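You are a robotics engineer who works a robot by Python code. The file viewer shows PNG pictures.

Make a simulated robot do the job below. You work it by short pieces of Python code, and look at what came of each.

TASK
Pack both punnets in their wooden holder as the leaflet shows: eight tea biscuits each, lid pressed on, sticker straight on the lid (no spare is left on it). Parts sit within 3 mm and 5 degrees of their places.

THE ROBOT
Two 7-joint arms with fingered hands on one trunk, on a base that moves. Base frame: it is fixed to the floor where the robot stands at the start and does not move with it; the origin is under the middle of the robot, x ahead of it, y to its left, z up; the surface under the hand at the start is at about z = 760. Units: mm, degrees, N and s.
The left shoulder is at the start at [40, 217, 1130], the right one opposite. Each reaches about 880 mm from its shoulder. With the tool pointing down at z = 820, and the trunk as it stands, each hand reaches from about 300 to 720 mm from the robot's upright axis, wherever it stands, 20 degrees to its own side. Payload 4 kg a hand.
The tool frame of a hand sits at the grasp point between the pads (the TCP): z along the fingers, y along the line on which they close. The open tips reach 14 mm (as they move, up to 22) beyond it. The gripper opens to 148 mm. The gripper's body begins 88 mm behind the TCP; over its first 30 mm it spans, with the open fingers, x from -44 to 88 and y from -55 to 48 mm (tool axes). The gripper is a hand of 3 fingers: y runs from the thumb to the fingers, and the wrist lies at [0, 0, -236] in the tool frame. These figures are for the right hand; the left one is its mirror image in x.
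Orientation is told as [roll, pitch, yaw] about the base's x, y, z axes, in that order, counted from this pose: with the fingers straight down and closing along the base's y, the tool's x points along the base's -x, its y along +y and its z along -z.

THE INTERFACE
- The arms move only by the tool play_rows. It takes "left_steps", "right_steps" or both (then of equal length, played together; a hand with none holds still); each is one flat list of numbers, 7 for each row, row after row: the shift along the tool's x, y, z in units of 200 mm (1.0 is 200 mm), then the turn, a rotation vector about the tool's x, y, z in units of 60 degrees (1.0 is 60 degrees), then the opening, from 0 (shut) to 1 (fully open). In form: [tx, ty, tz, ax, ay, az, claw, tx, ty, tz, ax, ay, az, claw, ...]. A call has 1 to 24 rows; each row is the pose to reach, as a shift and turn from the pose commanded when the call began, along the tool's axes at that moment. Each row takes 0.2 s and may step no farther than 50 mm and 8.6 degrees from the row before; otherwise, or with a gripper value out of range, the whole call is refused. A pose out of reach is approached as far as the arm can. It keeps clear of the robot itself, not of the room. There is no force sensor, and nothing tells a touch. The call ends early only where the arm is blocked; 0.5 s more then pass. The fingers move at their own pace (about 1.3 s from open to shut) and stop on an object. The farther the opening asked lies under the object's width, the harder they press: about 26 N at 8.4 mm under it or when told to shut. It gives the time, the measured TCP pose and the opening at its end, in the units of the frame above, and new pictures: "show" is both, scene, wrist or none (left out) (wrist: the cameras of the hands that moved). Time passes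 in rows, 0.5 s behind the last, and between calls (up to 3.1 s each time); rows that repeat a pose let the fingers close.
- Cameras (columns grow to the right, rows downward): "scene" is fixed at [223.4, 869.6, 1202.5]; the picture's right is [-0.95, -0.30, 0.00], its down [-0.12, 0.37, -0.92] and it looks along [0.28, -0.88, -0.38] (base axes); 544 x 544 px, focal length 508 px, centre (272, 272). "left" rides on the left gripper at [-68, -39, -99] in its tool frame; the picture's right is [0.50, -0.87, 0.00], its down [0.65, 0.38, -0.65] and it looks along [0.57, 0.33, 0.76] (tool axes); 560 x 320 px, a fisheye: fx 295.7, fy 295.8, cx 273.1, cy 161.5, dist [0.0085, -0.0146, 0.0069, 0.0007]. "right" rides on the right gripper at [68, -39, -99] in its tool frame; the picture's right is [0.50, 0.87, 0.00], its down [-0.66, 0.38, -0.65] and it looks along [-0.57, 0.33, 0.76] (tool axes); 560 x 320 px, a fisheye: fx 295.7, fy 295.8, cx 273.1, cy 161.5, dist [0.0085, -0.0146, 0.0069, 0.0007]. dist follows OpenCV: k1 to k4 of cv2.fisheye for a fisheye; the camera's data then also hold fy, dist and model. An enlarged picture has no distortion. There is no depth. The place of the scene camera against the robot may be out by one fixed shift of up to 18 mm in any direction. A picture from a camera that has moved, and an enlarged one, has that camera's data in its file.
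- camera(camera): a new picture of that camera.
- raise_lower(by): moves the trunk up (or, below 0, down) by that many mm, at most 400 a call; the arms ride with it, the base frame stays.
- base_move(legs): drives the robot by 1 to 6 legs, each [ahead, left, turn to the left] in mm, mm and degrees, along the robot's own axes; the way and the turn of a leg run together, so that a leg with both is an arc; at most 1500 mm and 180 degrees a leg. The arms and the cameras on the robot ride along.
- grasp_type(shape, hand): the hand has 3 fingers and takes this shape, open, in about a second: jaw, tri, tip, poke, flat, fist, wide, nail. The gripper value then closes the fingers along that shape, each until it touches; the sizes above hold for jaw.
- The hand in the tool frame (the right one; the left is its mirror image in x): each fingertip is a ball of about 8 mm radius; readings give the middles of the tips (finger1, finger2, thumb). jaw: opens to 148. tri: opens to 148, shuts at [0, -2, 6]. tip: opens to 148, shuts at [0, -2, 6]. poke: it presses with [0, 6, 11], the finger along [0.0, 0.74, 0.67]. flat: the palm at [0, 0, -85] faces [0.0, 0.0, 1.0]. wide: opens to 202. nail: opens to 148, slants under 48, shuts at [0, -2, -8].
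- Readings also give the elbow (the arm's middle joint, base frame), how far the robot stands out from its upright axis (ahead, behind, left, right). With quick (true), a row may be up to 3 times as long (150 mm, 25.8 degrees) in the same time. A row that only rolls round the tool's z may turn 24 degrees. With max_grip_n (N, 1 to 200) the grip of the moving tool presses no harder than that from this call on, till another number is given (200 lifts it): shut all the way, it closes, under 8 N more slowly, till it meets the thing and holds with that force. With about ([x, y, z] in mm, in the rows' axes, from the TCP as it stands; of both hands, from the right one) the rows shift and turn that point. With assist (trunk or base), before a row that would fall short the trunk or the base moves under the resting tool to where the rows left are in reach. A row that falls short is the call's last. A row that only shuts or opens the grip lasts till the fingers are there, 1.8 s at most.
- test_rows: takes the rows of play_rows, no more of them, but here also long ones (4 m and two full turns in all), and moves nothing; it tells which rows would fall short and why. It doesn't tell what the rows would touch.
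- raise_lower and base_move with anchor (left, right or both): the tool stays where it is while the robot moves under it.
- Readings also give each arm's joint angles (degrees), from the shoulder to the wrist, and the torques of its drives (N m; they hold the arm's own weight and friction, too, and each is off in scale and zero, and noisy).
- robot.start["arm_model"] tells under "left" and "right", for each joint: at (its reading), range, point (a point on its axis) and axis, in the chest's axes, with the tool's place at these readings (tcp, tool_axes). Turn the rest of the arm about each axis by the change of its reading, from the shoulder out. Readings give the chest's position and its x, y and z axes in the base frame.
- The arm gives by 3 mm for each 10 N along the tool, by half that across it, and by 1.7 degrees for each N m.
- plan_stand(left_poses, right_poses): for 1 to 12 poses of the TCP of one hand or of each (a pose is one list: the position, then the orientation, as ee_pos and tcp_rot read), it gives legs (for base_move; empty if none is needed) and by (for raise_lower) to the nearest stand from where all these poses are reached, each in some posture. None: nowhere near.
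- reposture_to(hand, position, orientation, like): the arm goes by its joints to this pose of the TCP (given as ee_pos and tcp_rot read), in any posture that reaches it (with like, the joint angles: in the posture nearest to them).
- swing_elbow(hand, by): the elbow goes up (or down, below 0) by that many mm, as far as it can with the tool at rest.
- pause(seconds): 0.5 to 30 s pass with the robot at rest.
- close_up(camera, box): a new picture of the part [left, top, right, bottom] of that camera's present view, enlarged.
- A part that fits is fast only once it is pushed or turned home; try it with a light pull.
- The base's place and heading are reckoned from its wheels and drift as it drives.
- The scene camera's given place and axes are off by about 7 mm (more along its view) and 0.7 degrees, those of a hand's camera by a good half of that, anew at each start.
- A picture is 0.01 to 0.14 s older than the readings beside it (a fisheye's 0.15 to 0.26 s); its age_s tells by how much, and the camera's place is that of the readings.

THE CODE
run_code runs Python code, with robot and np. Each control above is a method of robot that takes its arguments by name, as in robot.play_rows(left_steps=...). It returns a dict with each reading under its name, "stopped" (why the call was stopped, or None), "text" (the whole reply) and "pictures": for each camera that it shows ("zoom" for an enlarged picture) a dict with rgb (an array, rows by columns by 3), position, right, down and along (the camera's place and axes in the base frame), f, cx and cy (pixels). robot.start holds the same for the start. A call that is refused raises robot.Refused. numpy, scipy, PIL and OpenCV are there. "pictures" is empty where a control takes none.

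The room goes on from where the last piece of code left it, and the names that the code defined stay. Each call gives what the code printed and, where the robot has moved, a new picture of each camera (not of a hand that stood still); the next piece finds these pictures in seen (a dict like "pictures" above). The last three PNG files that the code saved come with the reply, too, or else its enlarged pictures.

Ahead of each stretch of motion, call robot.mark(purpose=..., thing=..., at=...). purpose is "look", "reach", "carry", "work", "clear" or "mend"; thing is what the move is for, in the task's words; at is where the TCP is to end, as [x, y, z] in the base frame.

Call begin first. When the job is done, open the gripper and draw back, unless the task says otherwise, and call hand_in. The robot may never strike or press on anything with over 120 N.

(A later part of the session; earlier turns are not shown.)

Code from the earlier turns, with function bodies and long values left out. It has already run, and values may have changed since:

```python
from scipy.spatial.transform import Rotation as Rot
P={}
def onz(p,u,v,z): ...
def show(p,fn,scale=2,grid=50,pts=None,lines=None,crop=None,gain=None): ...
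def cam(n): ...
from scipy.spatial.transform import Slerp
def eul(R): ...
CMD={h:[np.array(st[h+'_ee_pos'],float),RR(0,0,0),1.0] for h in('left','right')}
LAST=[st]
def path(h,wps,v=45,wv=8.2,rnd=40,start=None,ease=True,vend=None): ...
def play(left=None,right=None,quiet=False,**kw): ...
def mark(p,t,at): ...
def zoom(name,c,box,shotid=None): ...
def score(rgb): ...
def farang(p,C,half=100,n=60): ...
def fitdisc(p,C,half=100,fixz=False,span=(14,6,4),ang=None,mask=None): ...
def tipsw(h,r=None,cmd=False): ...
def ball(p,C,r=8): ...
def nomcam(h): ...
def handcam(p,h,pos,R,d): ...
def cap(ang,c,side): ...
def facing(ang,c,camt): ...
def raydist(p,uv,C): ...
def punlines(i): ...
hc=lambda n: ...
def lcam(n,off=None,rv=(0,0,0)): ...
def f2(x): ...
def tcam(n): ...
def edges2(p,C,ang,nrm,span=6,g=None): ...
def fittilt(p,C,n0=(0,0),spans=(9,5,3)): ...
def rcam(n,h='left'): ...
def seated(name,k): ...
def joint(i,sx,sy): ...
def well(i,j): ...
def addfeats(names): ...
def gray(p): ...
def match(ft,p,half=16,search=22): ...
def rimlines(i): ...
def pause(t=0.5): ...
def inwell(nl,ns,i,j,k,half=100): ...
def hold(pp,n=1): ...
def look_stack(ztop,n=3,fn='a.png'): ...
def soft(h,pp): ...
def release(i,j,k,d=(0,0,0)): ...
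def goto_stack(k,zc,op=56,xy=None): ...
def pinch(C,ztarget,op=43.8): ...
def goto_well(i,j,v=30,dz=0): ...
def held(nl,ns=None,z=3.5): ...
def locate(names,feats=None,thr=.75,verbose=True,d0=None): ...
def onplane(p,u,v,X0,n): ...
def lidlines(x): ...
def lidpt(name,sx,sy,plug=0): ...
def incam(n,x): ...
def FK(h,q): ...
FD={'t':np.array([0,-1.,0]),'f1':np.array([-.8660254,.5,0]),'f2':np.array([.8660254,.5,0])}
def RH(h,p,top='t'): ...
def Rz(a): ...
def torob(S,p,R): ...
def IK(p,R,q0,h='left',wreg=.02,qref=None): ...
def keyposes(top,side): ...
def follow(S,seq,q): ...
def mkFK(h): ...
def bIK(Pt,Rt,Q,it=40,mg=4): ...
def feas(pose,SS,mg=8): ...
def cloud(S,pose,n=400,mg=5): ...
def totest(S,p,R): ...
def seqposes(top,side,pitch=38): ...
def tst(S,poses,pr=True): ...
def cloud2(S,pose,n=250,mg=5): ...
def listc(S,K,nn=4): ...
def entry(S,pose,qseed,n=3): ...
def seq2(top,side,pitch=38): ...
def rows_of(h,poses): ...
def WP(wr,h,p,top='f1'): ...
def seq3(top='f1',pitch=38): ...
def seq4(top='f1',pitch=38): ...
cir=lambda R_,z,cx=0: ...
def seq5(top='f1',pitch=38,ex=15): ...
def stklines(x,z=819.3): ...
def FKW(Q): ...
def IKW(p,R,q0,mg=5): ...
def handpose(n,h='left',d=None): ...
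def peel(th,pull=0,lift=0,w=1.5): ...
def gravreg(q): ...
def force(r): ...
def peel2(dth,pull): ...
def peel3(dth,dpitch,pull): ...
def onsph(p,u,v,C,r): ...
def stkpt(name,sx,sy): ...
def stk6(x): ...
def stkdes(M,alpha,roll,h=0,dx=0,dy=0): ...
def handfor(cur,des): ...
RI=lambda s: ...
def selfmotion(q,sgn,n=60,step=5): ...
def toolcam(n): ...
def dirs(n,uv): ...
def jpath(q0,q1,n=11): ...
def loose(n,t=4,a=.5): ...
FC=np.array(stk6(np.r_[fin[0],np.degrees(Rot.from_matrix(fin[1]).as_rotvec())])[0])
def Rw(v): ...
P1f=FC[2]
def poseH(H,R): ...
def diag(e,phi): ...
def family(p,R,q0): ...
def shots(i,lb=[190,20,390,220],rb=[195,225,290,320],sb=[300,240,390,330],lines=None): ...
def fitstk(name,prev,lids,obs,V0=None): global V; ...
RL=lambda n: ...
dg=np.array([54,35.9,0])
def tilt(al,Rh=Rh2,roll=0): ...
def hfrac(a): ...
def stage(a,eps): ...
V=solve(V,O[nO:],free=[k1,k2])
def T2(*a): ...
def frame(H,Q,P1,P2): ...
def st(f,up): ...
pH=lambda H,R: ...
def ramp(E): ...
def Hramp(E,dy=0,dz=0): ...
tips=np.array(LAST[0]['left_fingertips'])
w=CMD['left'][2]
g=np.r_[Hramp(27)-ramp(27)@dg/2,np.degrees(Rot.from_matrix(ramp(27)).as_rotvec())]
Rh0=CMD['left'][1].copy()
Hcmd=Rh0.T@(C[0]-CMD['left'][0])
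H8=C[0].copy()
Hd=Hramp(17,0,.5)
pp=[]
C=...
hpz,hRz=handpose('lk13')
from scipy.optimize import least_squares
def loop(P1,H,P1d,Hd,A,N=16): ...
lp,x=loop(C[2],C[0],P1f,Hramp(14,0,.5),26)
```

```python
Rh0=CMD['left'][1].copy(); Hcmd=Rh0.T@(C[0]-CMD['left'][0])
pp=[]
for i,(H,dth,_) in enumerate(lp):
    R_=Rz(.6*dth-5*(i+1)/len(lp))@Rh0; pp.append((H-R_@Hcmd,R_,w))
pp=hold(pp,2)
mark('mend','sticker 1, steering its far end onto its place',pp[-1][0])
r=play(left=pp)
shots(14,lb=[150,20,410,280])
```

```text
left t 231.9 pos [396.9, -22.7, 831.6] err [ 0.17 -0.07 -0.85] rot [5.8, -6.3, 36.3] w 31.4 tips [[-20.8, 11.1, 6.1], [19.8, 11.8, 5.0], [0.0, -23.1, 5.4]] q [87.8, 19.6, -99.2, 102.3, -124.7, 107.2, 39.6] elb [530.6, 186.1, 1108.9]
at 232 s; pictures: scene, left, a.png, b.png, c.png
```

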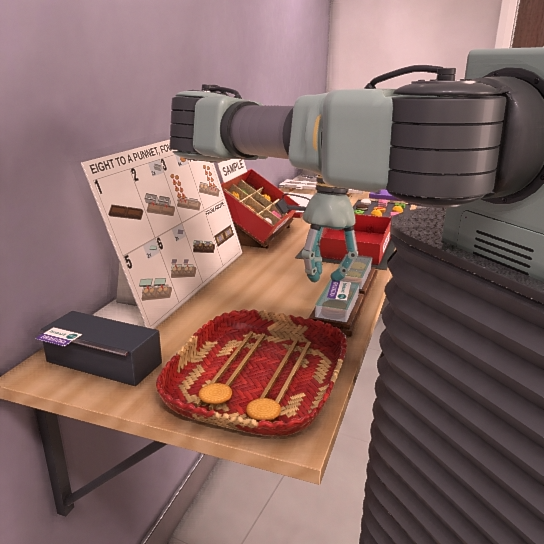

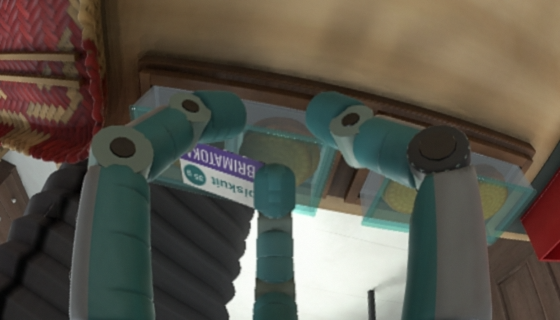

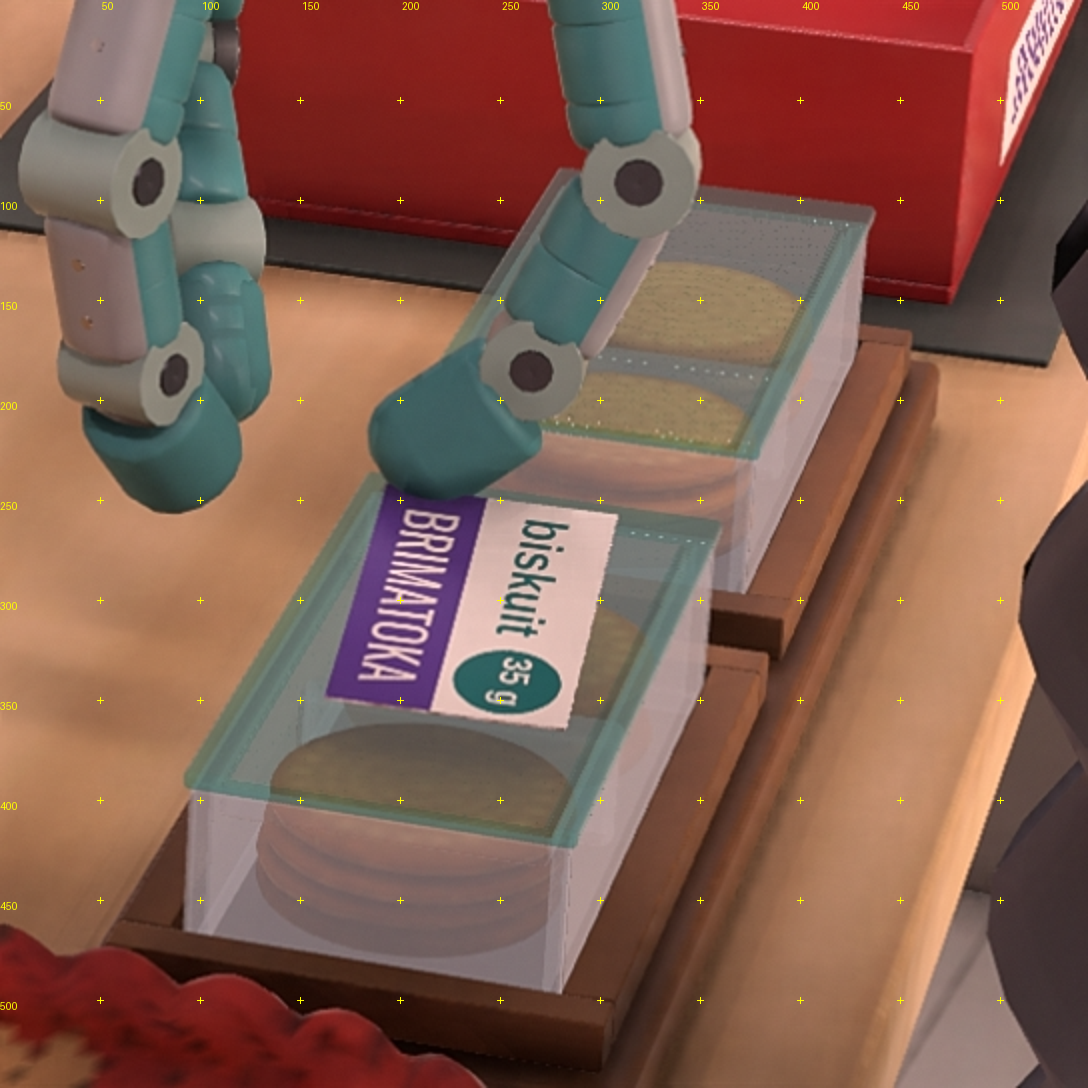

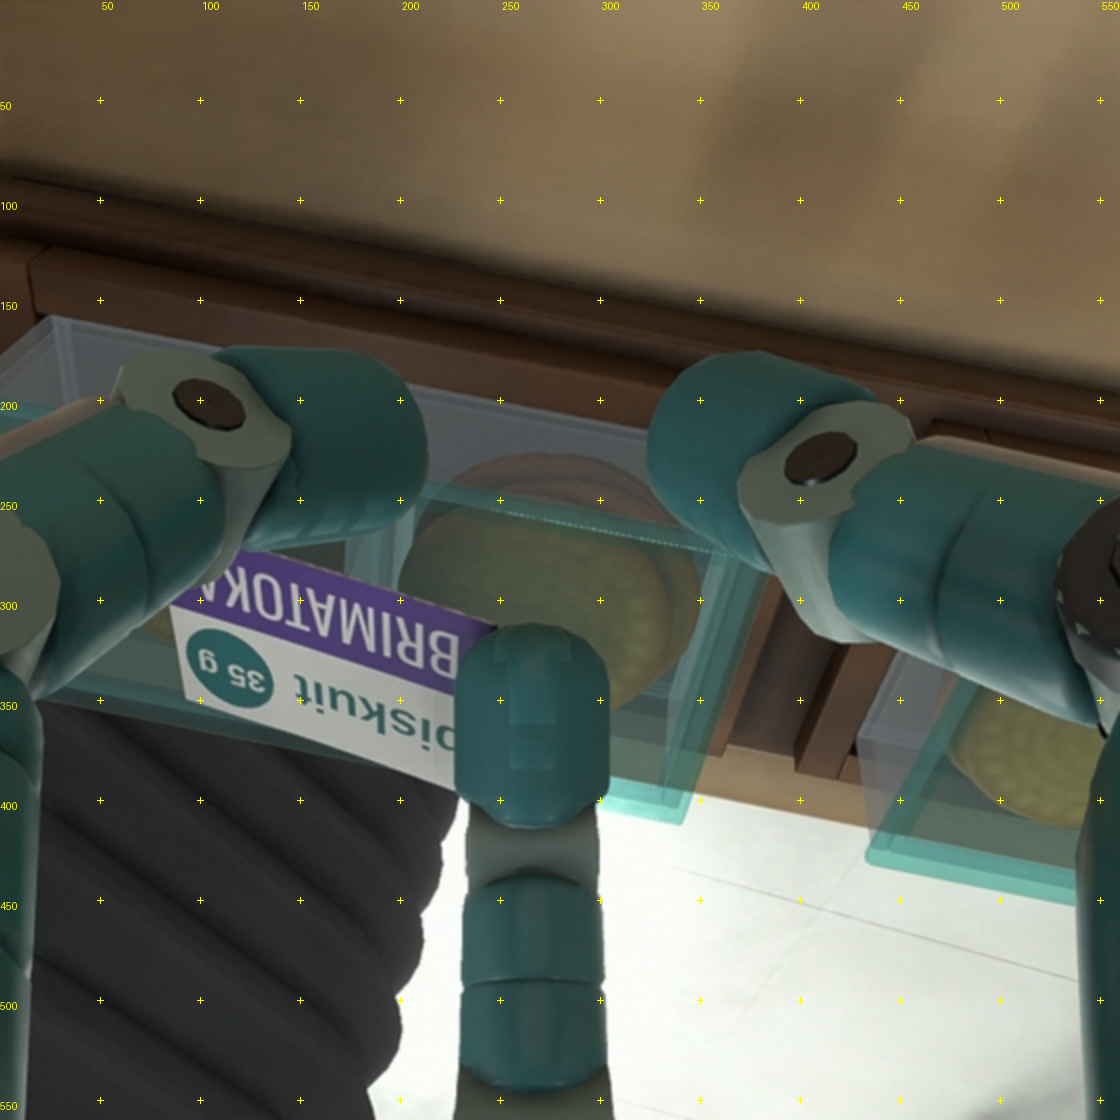

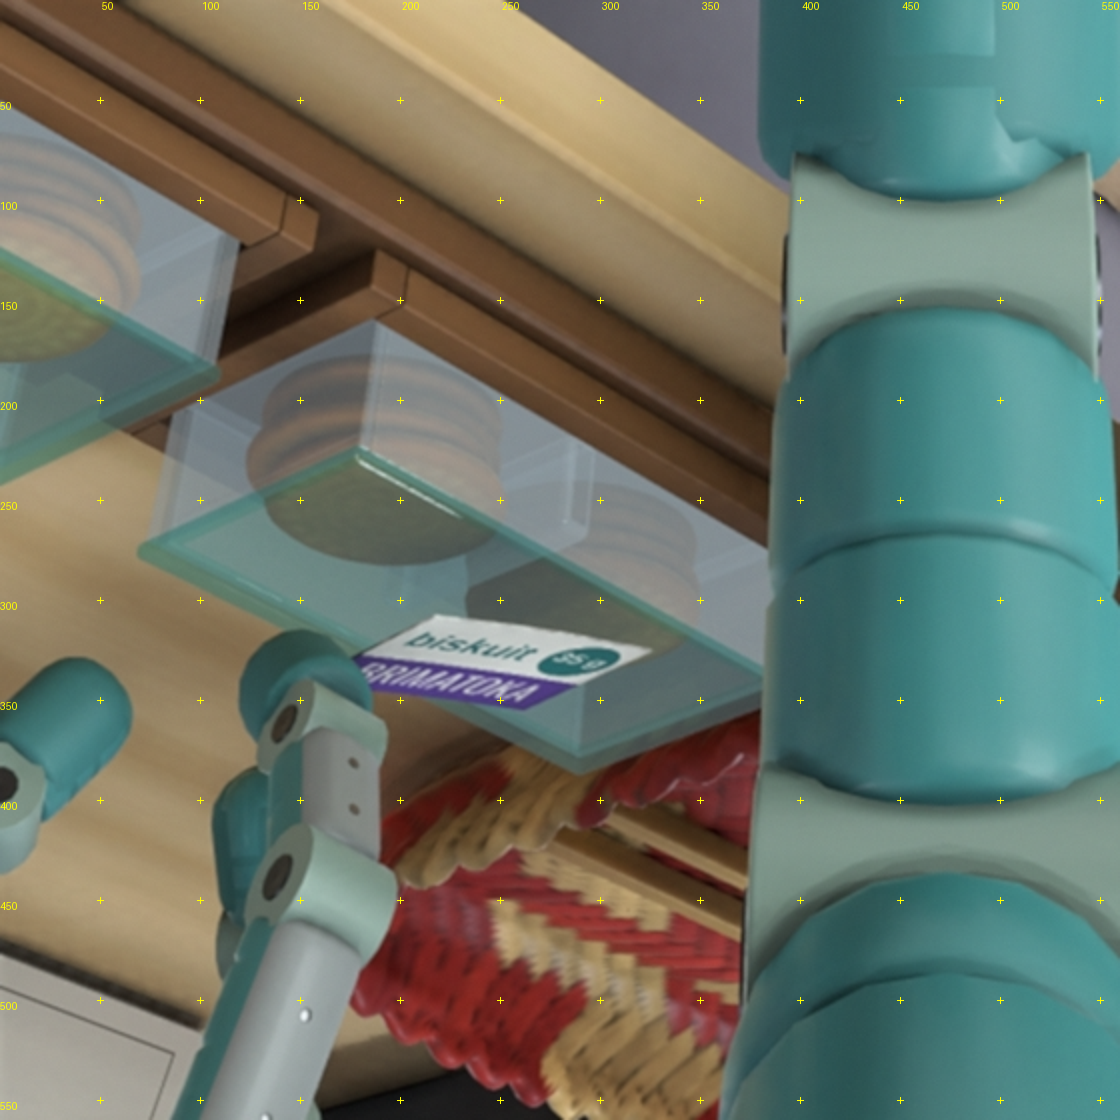

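```python
V['n_'+P['rk14']['shot']]=V['n_'+P['rk9']['shot']].copy()
C,Rs=fitstk('H10','H9',[('rk14','M1',1,-1,137,551),('rk14','M1',-1,-1,357,454),('rk14','M2',-1,1,221,375),('rk14','M1',1,1,578,772),('lk14','M1',-1,-1,682,825),('lk14','M2',-1,1,865,862)],
 [('sk14',1,1,386,484,3),('sk14',-1,1,326,696,1),('sk14',-1,-1,567,728,1),('sk14',1,-1,618,515,1),('rk14',-1,-1,653,650,1),('rk14',1,-1,435,615,1),('rk14',-1,1,525,710,1.5),('lk14',-1,-1,186,698,1)])
hpz,hRz=handpose('lk14'); print('true hand',hpz,eul(hRz),'bias',hpz-CMD['left'][0]); print('corners in tool', ((C-hpz)@hRz).round(1)); print((C-FC).round(1))
show(cam('sk14'),'a.png',scale=2,grid=0,lines=lidlines(V['M1'])[:1]+stk6(V['H10'])+[FC])
print(LAST[0]['right_ee_pos'],LAST[0]['right_tcp_rot'],CMD['right'], FD)
```

```text
cost 2.2941157566353416 14
n_tr231.9 [ 1.59  1.98  1.95  0.03  0.06 -0.11] +- [2.07 1.7  2.7  0.18 0.21 0.2 ]
n_tl231.9 [-4.15 -1.05  0.58  0.02 -0.04  0.08] +- [1.04 0.97 1.   0.29 0.29 0.21]
H10 [355.48  10.24 811.97  -9.15 -10.91 -86.6 ] +- [0.17 0.37 0.23 0.49 0.65 0.34]
[[374.7 -15.1 818.2]
 [372.1  37.5 806.2]
 [336.2  35.6 805.7]
 [338.9 -17.  817.7]]
[[ 0.05  1.   -0.03]
 [-0.97  0.05  0.22]
 [ 0.22  0.01  0.97]]
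edge heading -87.09219494457255 normal heading 96.5132035276546 alpha 12.915364986640341
true hand [393.76 -19.49 831.63] [ 6.15 -6.59 36.15] bias [-2.97  3.14 -0.82]
corners in tool [[ 14.2  13.4  13.4]
 [-13.1  55.6  33.3]
 [ 16.9  75.4  32.4]
 [ 44.2  33.2  12.5]
 [ 14.2  13.4  13.4]]
[[ 0.4  3.7 13. ]
 [-3.   2.3  1. ]
 [-3.  -0.2  0.5]
 [ 0.5  1.3 12.5]
 [ 0.4  3.7 13. ]]
[3.4, -291.6, 960.3] [0.0, 0.0, 20.7] [array([   3.5, -290.1,  960.2]), array([[-0.94, -0.35,  0.  ],
       [-0.35,  0.94,  0.  ],
       [ 0.  ,  0.  , -1.  ]]), 0.6216216216216216] {'t': array([ 0., -1.,  0.]), 'f1': array([-0.87,  0.5 ,  0.  ]), 'f2': array([0.87, 0.5 , 0.  ])}
at 232 s; pictures: a.png
```

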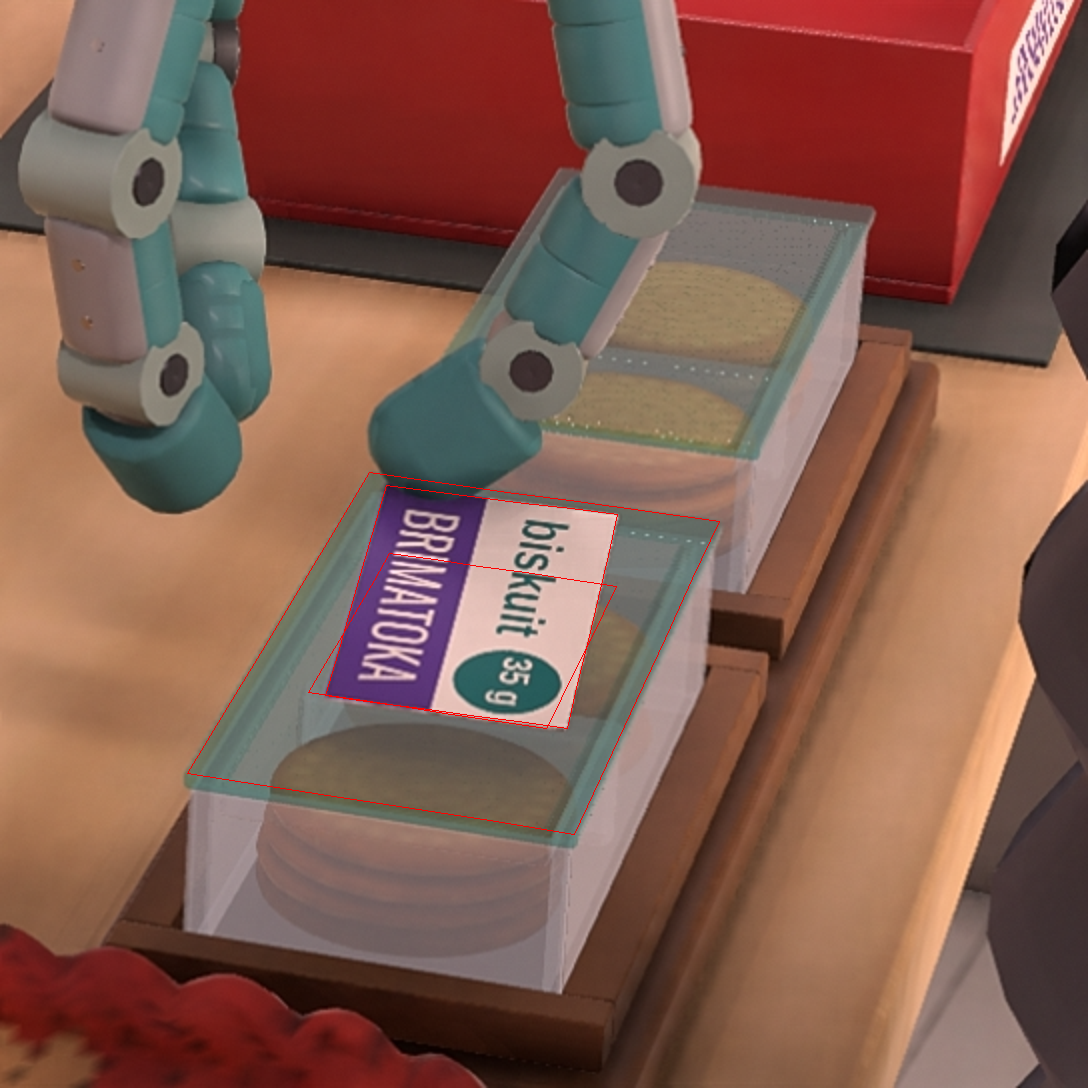

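```python
def handpts(p,R,wmm,side):
    """spheres (centre,radius) of a hand"""
    r=8+wmm*0.5; out=[]
    sg=-1 if side=='left' else 1
    for d in([0,-1,0],[.866,.5,0],[-.866,.5,0]):
        d=np.array(d); k=[(r,6,9.5),(r+19,-14,11),(r*.7+40,-50,12),(35,-90,13)]
        for a,b in zip(k[:-1],k[1:]):
            for s in np.linspace(0,1,4):
                x=np.array(a)*(1-s)+np.array(b)*s; out.append(np.r_[d*x[0]+[0,0,x[1]],x[2]])
    for z,rr in((-115,50),(-150,45),(-190,40),(-236,50)): out.append([0,0,z,rr])
    out.append([68*sg,-39,-105,24]); out.append([50*sg,-29,-125,22])
    o=np.array(out,float); o[:,:3]=o[:,:3]@R.T+p; return o
def clr(a,b): return (np.linalg.norm(a[:,None,:3]-b[None,:,:3],axis=2)-a[:,None,3]-b[None,:,3]).min()
Rl=CMD['left'][1]; pl=hpz+[0,-3,-12]
Lh=handpts(pl,Rl,30,'left')
for cn in('sk14',): show(cam(cn),'a.png',scale=2,grid=0,pts=handpts(hpz,hRz,30,'left')[:36,:3])
res=[]
for h in range(-20,71,10):
  for pt_ in(35,42,50,58):
    for top in('t','f1','f2'):
        R_=RH(h,pt_,top); tp=np.array([[7,4,6],[-7,4,6],[0,-8,6.]])@R_.T; low=tp[np.argsort(tp[:,2])[:2]].mean(0)
        p_=np.array([356.8,20,805.3+9])-low; Rr=handpts(p_,R_,0,'right')
        bel=(np.linalg.norm(Rr[:,:2]-[32.7,231.3],axis=1)-Rr[:,3]-235)[Rr[:,2]-Rr[:,3]<1010].min()
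        kn=np.sort(Rr[:,2]-Rr[:,3]-805)[6]
        res.append((round(min(clr(Lh,Rr),bel)),round(clr(Lh,Rr)),round(bel),round(kn),h,pt_,top))
for x in sorted(res,reverse=True)[:14]: print(x)
```

```text
(5, 8, 5, 7, 0, 58, 'f2')
(5, 7, 5, 7, 0, 58, 'f1')
(3, 3, 10, 8, 10, 50, 'f2')
(3, 3, 10, 8, 10, 50, 'f1')
(0, 5, 0, 5, 10, 42, 'f2')
(0, 5, 0, 4, 10, 42, 'f1')
(0, 4, 0, 5, 10, 42, 't')
(0, 0, 27, 2, 20, 35, 't')
(0, 0, 27, 2, 20, 35, 'f2')
(0, 0, 27, 1, 20, 35, 'f1')
(0, 0, 23, 7, 10, 58, 'f2')
(0, 0, 23, 7, 10, 58, 'f1')
(-2, -2, 29, 5, 20, 42, 'f2')
(-3, -3, 29, 4, 20, 42, 'f1')
at 232 s; pictures: a.png
```

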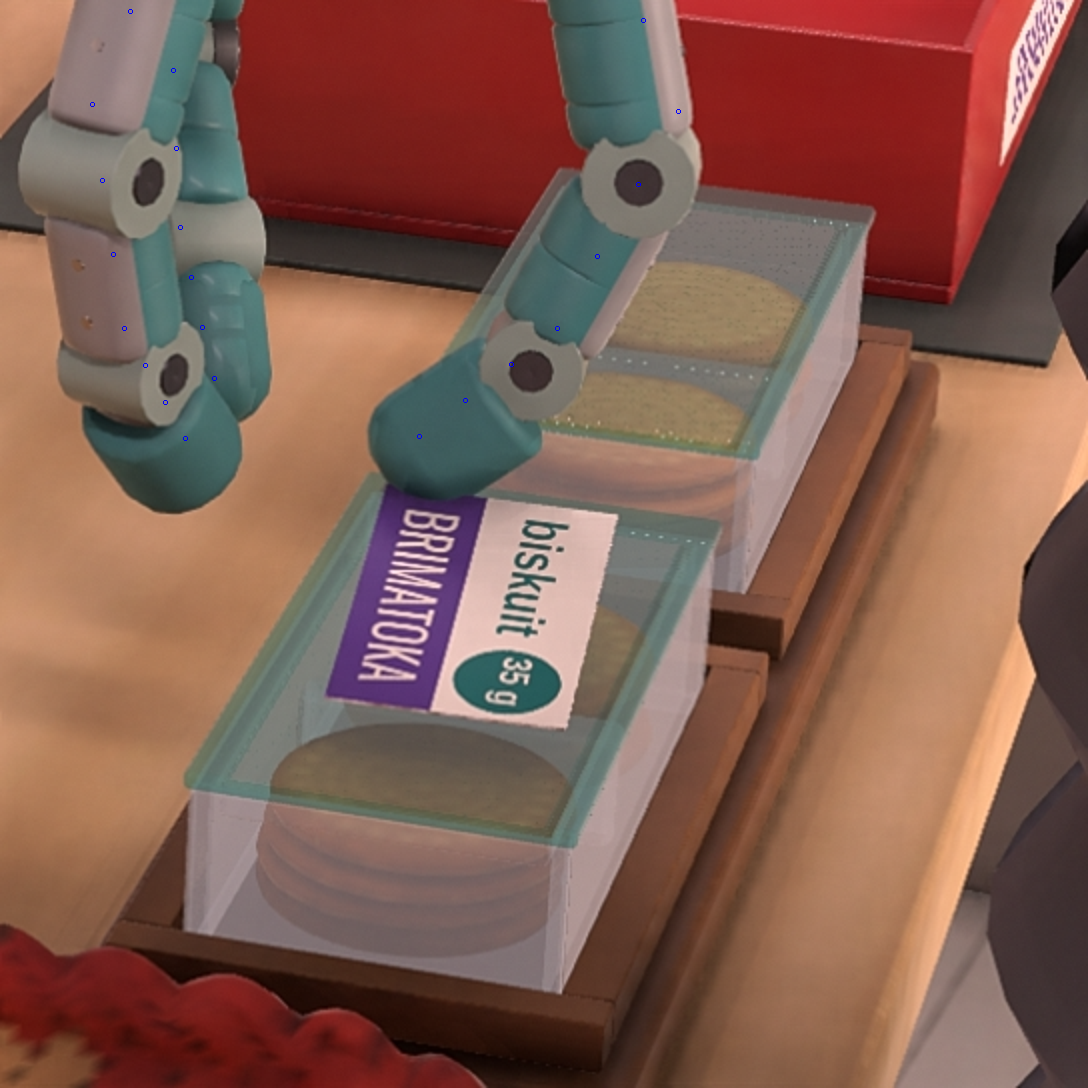

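```python
Htool=hRz.T@(C[0]-hpz)
res=[]
for ty,tx,yw in[(25,0,0),(25,12,0),(30,10,20),(35,0,0),(35,12,0),(30,0,-20)]:
  Rl2=Rw([tx,ty,0])@Rz(yw)@hRz; pl=FC[0]+[0,0,2]-Rl2@Htool; Lh=handpts(pl,Rl2,30,'left'); best=[]
  for h in range(0,51,10):
    for pt_ in(45,52,60,68):
      for top in('t','f1','f2'):
        R_=RH(h,pt_,top); tp=np.array([[7,4,6],[-7,4,6],[0,-8,6.]])@R_.T; low=tp[np.argsort(tp[:,2])[:2]].mean(0)
        p_=np.array([354,16,805.3+9])-low; Rr=handpts(p_,R_,0,'right')
        bel=(np.linalg.norm(Rr[:,:2]-[32.7,231.3],axis=1)-Rr[:,3]-235)[Rr[:,2]-Rr[:,3]<1010].min()
        best.append((round(min(clr(Lh,Rr),bel)),round(clr(Lh,Rr)),round(bel),h,pt_,top))
  print(ty,tx,yw,Rl2[:,2].round(2),'tips',(tips@Rl2.T+pl).round(0).tolist(),sorted(best,reverse=True)[:3])
```

```text
25 0 0 [-0.39  0.15 -0.91] tips [[405.0, -1.0, 805.0], [374.0, -25.0, 816.0], [407.0, -41.0, 798.0]] [(14, 14, 33, 0, 68, 't'), (14, 14, 33, 0, 68, 'f2'), (14, 14, 33, 0, 68, 'f1')]
25 12 0 [-0.38  0.35 -0.86] tips [[406.0, -3.0, 808.0], [374.0, -26.0, 814.0], [406.0, -40.0, 794.0]] [(17, 17, 33, 0, 68, 't'), (17, 17, 33, 0, 68, 'f2'), (17, 17, 33, 0, 68, 'f1')]
30 10 20 [-0.51  0.31 -0.8 ] tips [[400.0, 6.0, 810.0], [376.0, -27.0, 813.0], [410.0, -27.0, 791.0]] [(19, 19, 28, 10, 60, 't'), (19, 19, 28, 10, 60, 'f2'), (19, 19, 28, 10, 60, 'f1')]
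35 0 0 [-0.54  0.15 -0.83] tips [[405.0, -1.0, 799.0], [376.0, -25.0, 815.0], [405.0, -41.0, 793.0]] [(18, 18, 33, 0, 68, 't'), (18, 18, 33, 0, 68, 'f2'), (18, 18, 33, 0, 68, 'f1')]
35 12 0 [-0.53  0.35 -0.78] tips [[406.0, -2.0, 803.0], [375.0, -26.0, 814.0], [403.0, -39.0, 789.0]] [(20, 20, 33, 0, 68, 't'), (20, 20, 33, 0, 68, 'f2'), (20, 20, 33, 0, 68, 'f1')]
30 0 -20 [-0.42  0.13 -0.9 ] tips [[409.0, -12.0, 800.0], [373.0, -23.0, 816.0], [397.0, -51.0, 800.0]] [(11, 13, 11, 0, 60, 't'), (11, 13, 11, 0, 60, 'f2'), (11, 13, 11, 0, 60, 'f1')]
at 232 s; pictures: none, as the robot has not moved
```

```python
Rh0=CMD['left'][1].copy(); Hcmd=Rh0.T@(C[0]-CMD['left'][0])
P1d=C[2]+(P1f-C[2])*.8; Hd=Hramp(4.5,0,.3)
lp,x=loop(C[2],C[0],P1d,Hd,-13,N=14); print(x,Hd)
RT=Rw([10,28,0]); sT=Slerp([0,1],Rot.from_matrix([np.eye(3),RT]))
ppl=[]
for i,(H,dth,p_) in enumerate(lp):
    f=np.clip((i+.5)/11,0,1); f=f*f*(3-2*f); R_=sT(f).as_matrix()@Rh0; ppl.append((H-R_@Hcmd,R_,w)); print(H.round(1),round(dth),p_.round(1))
Rr_=RH(8,63,'f1'); rad=8+5; tr=np.array([[.866*rad,.5*rad,6],[0,-rad,6.]])@Rr_.T; low=tr.mean(0); print(tr)
pin=np.array([355.5,15,805.3+9])-low; hov=pin+[-3,0,14]; print(pin)
ppr=path('right',[((215,-75,915),Rr_,10),(hov+[-25,-3,22],Rr_,10),(hov,Rr_,10)],v=42,rnd=60); ppr=hold(soft('right',ppr),1); print(len(ppr))
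N=max(len(ppl),len(ppr)); a=hold(ppl,N-len(ppl))
print([round(clr(handpts(l[0]+[-3,3,-1],l[1],30,'left'),handpts(r_[0],r_[1],r_[2]*148,'right'))) for l,r_ in zip(a,ppr)])
print([round((np.linalg.norm(o[:,:2]-[32.7,231.3],axis=1)-o[:,3]-235)[o[:,2]-o[:,3]<1010].min()) for o in [handpts(r_[0],r_[1],r_[2]*148,'right') for r_ in ppr]])
r=robot.test_rows(left_steps=rows_of('left',a),right_steps=rows_of('right',ppr)); print(r['text'])
```

```text
[19.66  1.28] [374.32 -18.63 809.44]
[372.1 -17.  817.9] -3 [336.2  35.6]
[365.9 -20.1 817.2] -9 [335.9  36.1]
[361.5 -21.1 816.5] -13 [335.4  37.2]
[360.2 -20.2 815.8] -14 [334.8  38.6]
[362.1 -18.  815.1] -12 [334.2  39.8]
[366.5 -14.8 814.4] -7 [333.9  40.5]
[372.2 -11.  813.7] -1 [333.8  40.6]
[377.7  -7.5 813. ] 5 [334.2  40.1]
[381.8  -5.5 812.3] 9 [335.1  39.1]
[383.9  -5.9 811.6] 10 [336.4  38. ]
[383.3  -8.9 810.8] 8 [337.5  36.9]
[379.9 -13.7 810.1] 3 [338.3  36.1]
[376.3 -17.2 809.7] -2 [338.6  35.7]
[374.3 -18.6 809.4] -4 [338.6  35.7]
[[ -4.6   10.72  -8.3 ]
 [ -1.47 -11.58  -8.3 ]]
[358.54  15.43 822.6 ]
20
[304, 279, 256, 241, 222, 205, 190, 174, 157, 137, 110, 80, 55, 37, 26, 18, 13, 11, 11, 11]
[208, 196, 184, 169, 148, 124, 103, 84, 68, 58, 50, 44, 41, 38, 42, 27, 31, 32, 32, 32]
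right hand would fall short: row 8, 9, 10, 11, 12 (row 8: joint 4 at its end (1 is at the shoulder); short by 11.0 mm and 2.0 degrees; another posture of the arm reaches the last pose; with assist the robot looks for a place from which the rows are in reach)
left fingertips at the last pose, as now bent (base frame): [[408.0, -5.0, 807.0], [377.0, -29.0, 816.0], [408.0, -43.0, 794.0]]
right fingertips at the last pose, as now bent (base frame): [[328.0, 56.0, 818.0], [405.0, 20.0, 855.0], [341.0, -36.0, 817.0]]
at 232 s; pictures: scene
```

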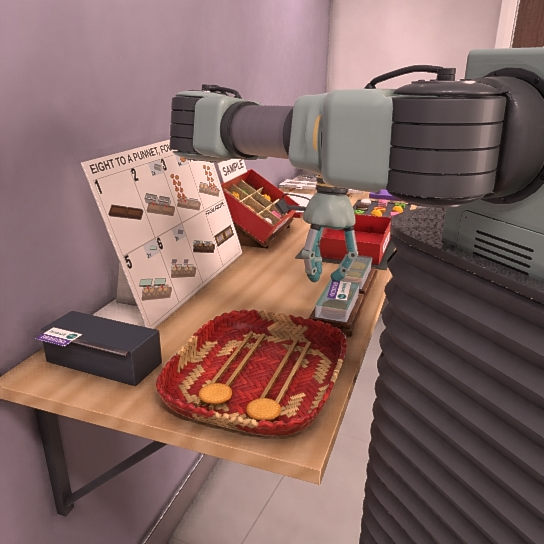

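```python
pin=np.array([354,18,805.3+9])-low; hov=pin+[-3,0,11]
sR=Slerp([0,1],Rot.from_matrix([CMD['right'][1],Rr_]))
ppr=path('right',[((215,-175,905),sR(.55).as_matrix(),10),(hov+[-32,-12,22],Rr_,10),(hov,Rr_,10)],v=44,rnd=70); ppr=hold(soft('right',ppr),1); print(len(ppr))
N=max(len(ppl),len(ppr)); a=hold(ppl,N-len(ppl))
print([round(clr(handpts(l[0]+[-3,3,-1],l[1],30,'left'),handpts(r_[0],r_[1],r_[2]*148,'right'))) for l,r_ in zip(a,ppr)])
print([round((np.linalg.norm(o[:,:2]-[32.7,231.3],axis=1)-o[:,3]-235)[o[:,2]-o[:,3]<1010].min()) for o in [handpts(r_[0],r_[1],r_[2]*148,'right') for r_ in ppr]])
print([r_[0].round(0).tolist() for r_ in ppr])
r=robot.test_rows(left_steps=rows_of('left',a),right_steps=rows_of('right',ppr)); print(r['text'])
```

```text
19
[303, 276, 250, 229, 209, 191, 173, 152, 126, 98, 69, 41, 30, 27, 20, 15, 14, 14, 14]
[211, 205, 200, 191, 180, 170, 159, 145, 127, 108, 90, 71, 50, 21, 25, 28, 28, 28, 28]
[[18.0, -282.0, 956.0], [44.0, -268.0, 950.0], [74.0, -252.0, 942.0], [104.0, -235.0, 934.0], [134.0, -219.0, 926.0], [164.0, -203.0, 918.0], [191.0, -184.0, 910.0], [215.0, -162.0, 903.0], [237.0, -136.0, 895.0], [255.0, -108.0, 887.0], [272.0, -78.0, 879.0], [290.0, -47.0, 870.0], [314.0, -11.0, 859.0], [332.0, 9.0, 849.0], [344.0, 15.0, 840.0], [352.0, 18.0, 835.0], [354.0, 18.0, 834.0], [354.0, 18.0, 834.0], [354.0, 18.0, 834.0]]
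every row is in reach
left fingertips at the last pose, as now bent (base frame): [[408.0, -5.0, 807.0], [377.0, -29.0, 816.0], [408.0, -43.0, 794.0]]
right fingertips at the last pose, as now bent (base frame): [[326.0, 59.0, 815.0], [404.0, 23.0, 852.0], [339.0, -33.0, 814.0]]
at 232 s; pictures: scene
```

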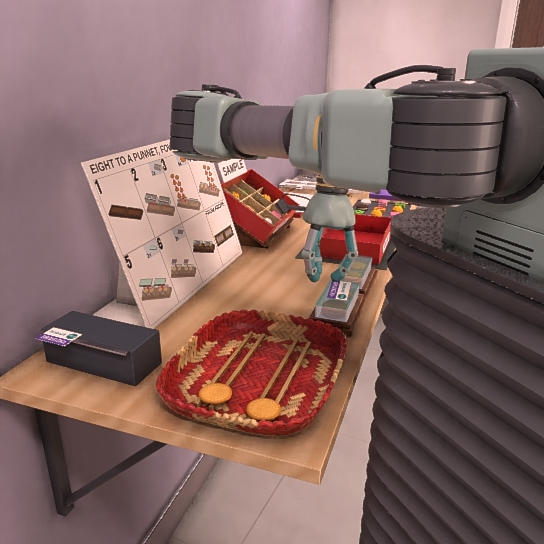

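```python
mark('reach','sticker 1, laying it down and bringing the right fingertips over it to press',hov)
r=play(left=a,right=ppr,max_grip_n=30)
shots(15,lb=[150,20,410,280],rb=[150,30,410,290])
```

```text
left t 236.7 pos [401.3, -27.3, 812.7] err [1.23 0.22 2.45] rot [30.5, 10.4, 37.6] w 30.7 tips [[-20.8, 11.1, 6.1], [20.3, 12.9, 6.2], [0.0, -23.1, 5.4]] q [81.1, 17.6, -97.5, 72.9, -103.3, 112.4, 6.0] elb [522.2, 174.8, 1071.1]
right t 236.7 pos [353.8, 17.0, 832.8] err [-0.24 -1.43 -0.8 ] rot [14.1, -23.2, -25.1] w 8.3 tips [[10.2, 6.3, 5.7], [-11.4, 5.9, 5.9], [0.5, -12.5, 6.0]] q [76.2, 15.5, -94.8, 127.0, -157.4, 93.3, 154.0] elb [111.8, -242.4, 1040.3]
at 237 s; pictures: scene, right, left, a.png, b.png, c.png
```

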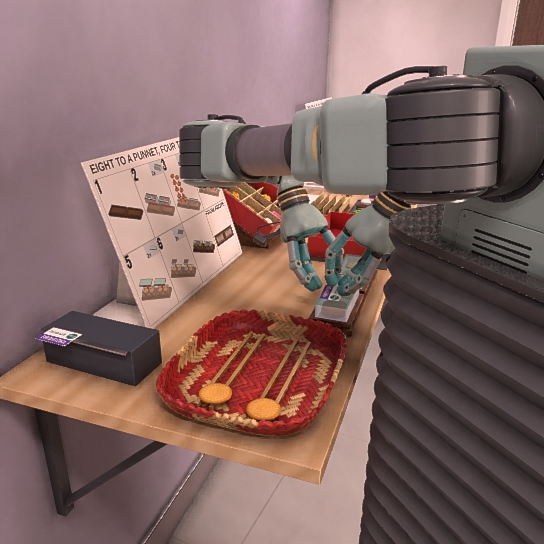

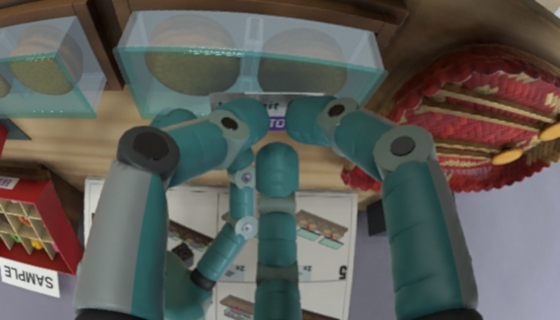

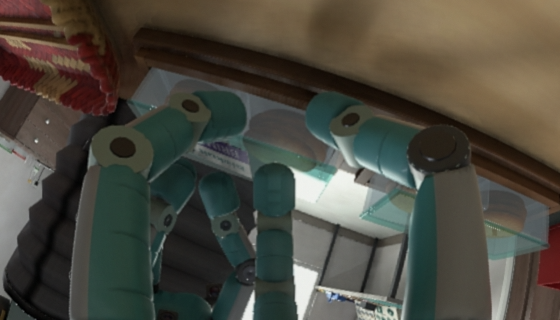

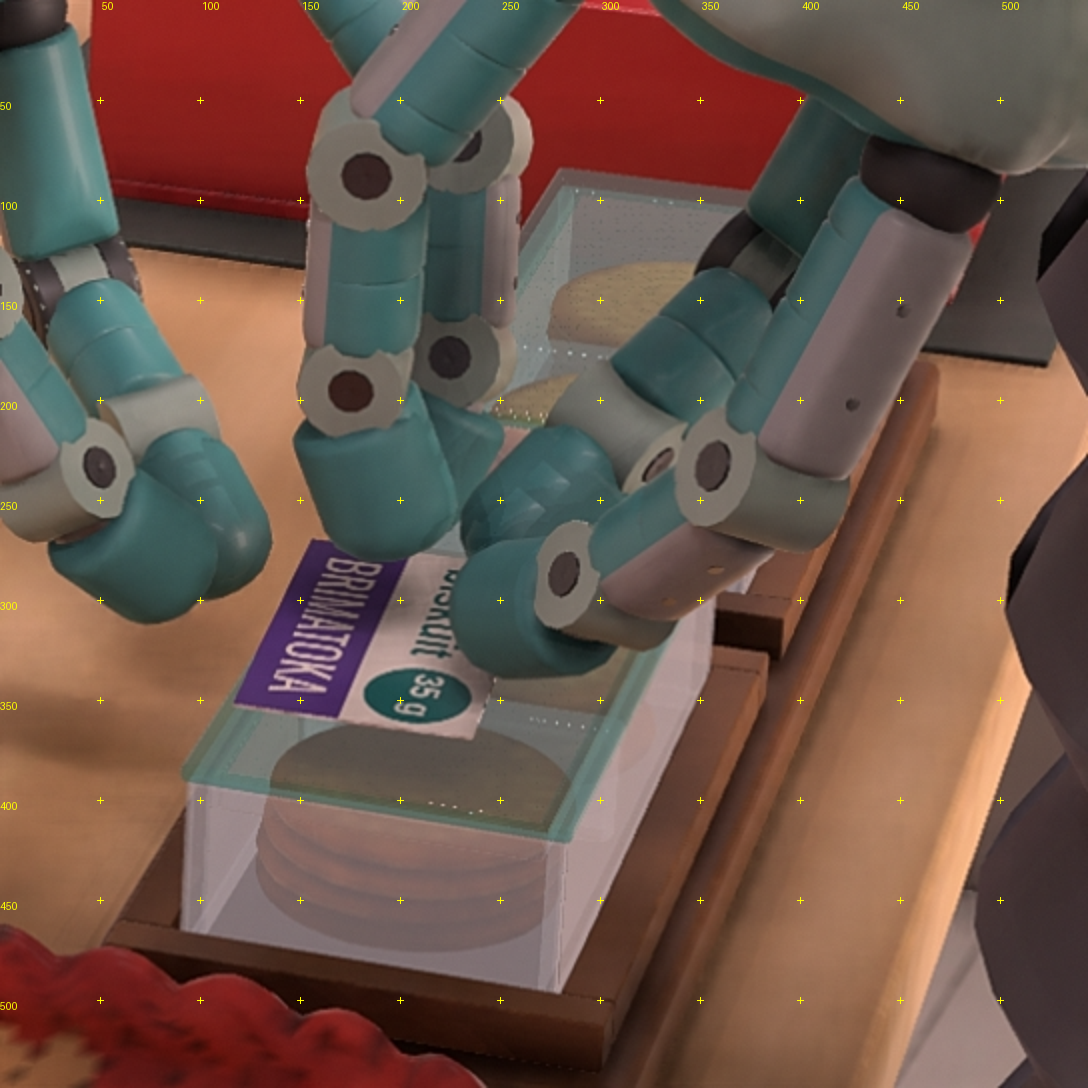

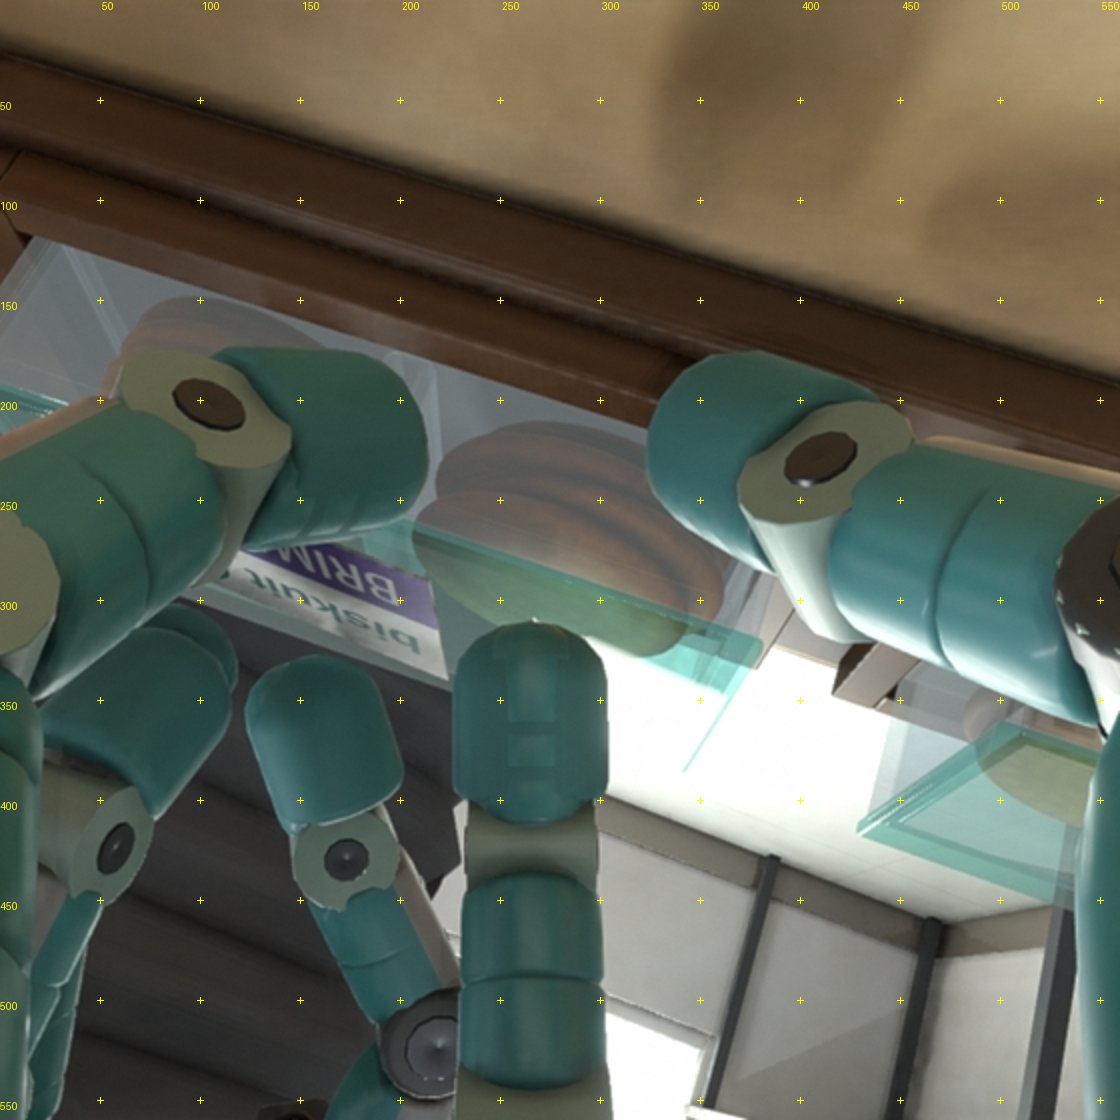

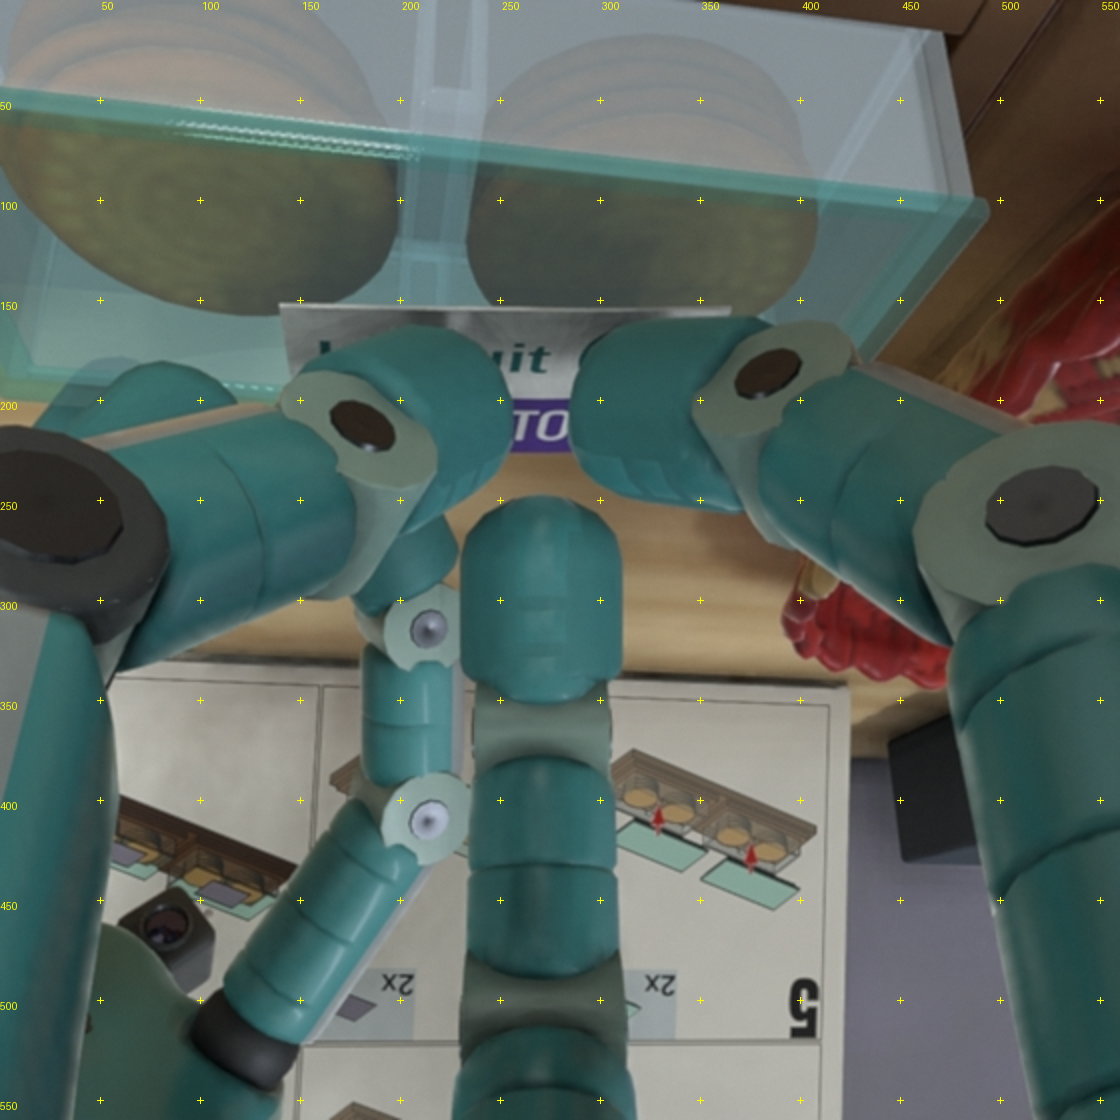

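```python
p=zoom('rk15b','right',[100,10,400,310]); show(p,'b.png',scale=2,grid=50)
for nm,(u,v) in {'H':(313,540),'Q':(233,705),'P1':(473,738)}.items(): print(nm,onz(cam('sk15'),u/2,v/2,805.3))
show(cam('sk15'),'a.png',scale=2,grid=0,lines=lidlines(V['M1'])[:1]+lidlines(V['M2'])[:1]+[FC])
p=zoom('lk15b','left',[110,40,330,260]); show(p,'c.png',scale=2,grid=50)
print(LAST[0]['left_joint torques'])
```

```text
H [386.76 -19.63 805.3 ]
Q [384.76  43.33 805.3 ]
P1 [348.84  42.62 805.3 ]
[22.89, -0.68, 3.76, 0.58, 0.22, -0.01, 0.0]
at 237 s; pictures: b.png, a.png, c.png
```

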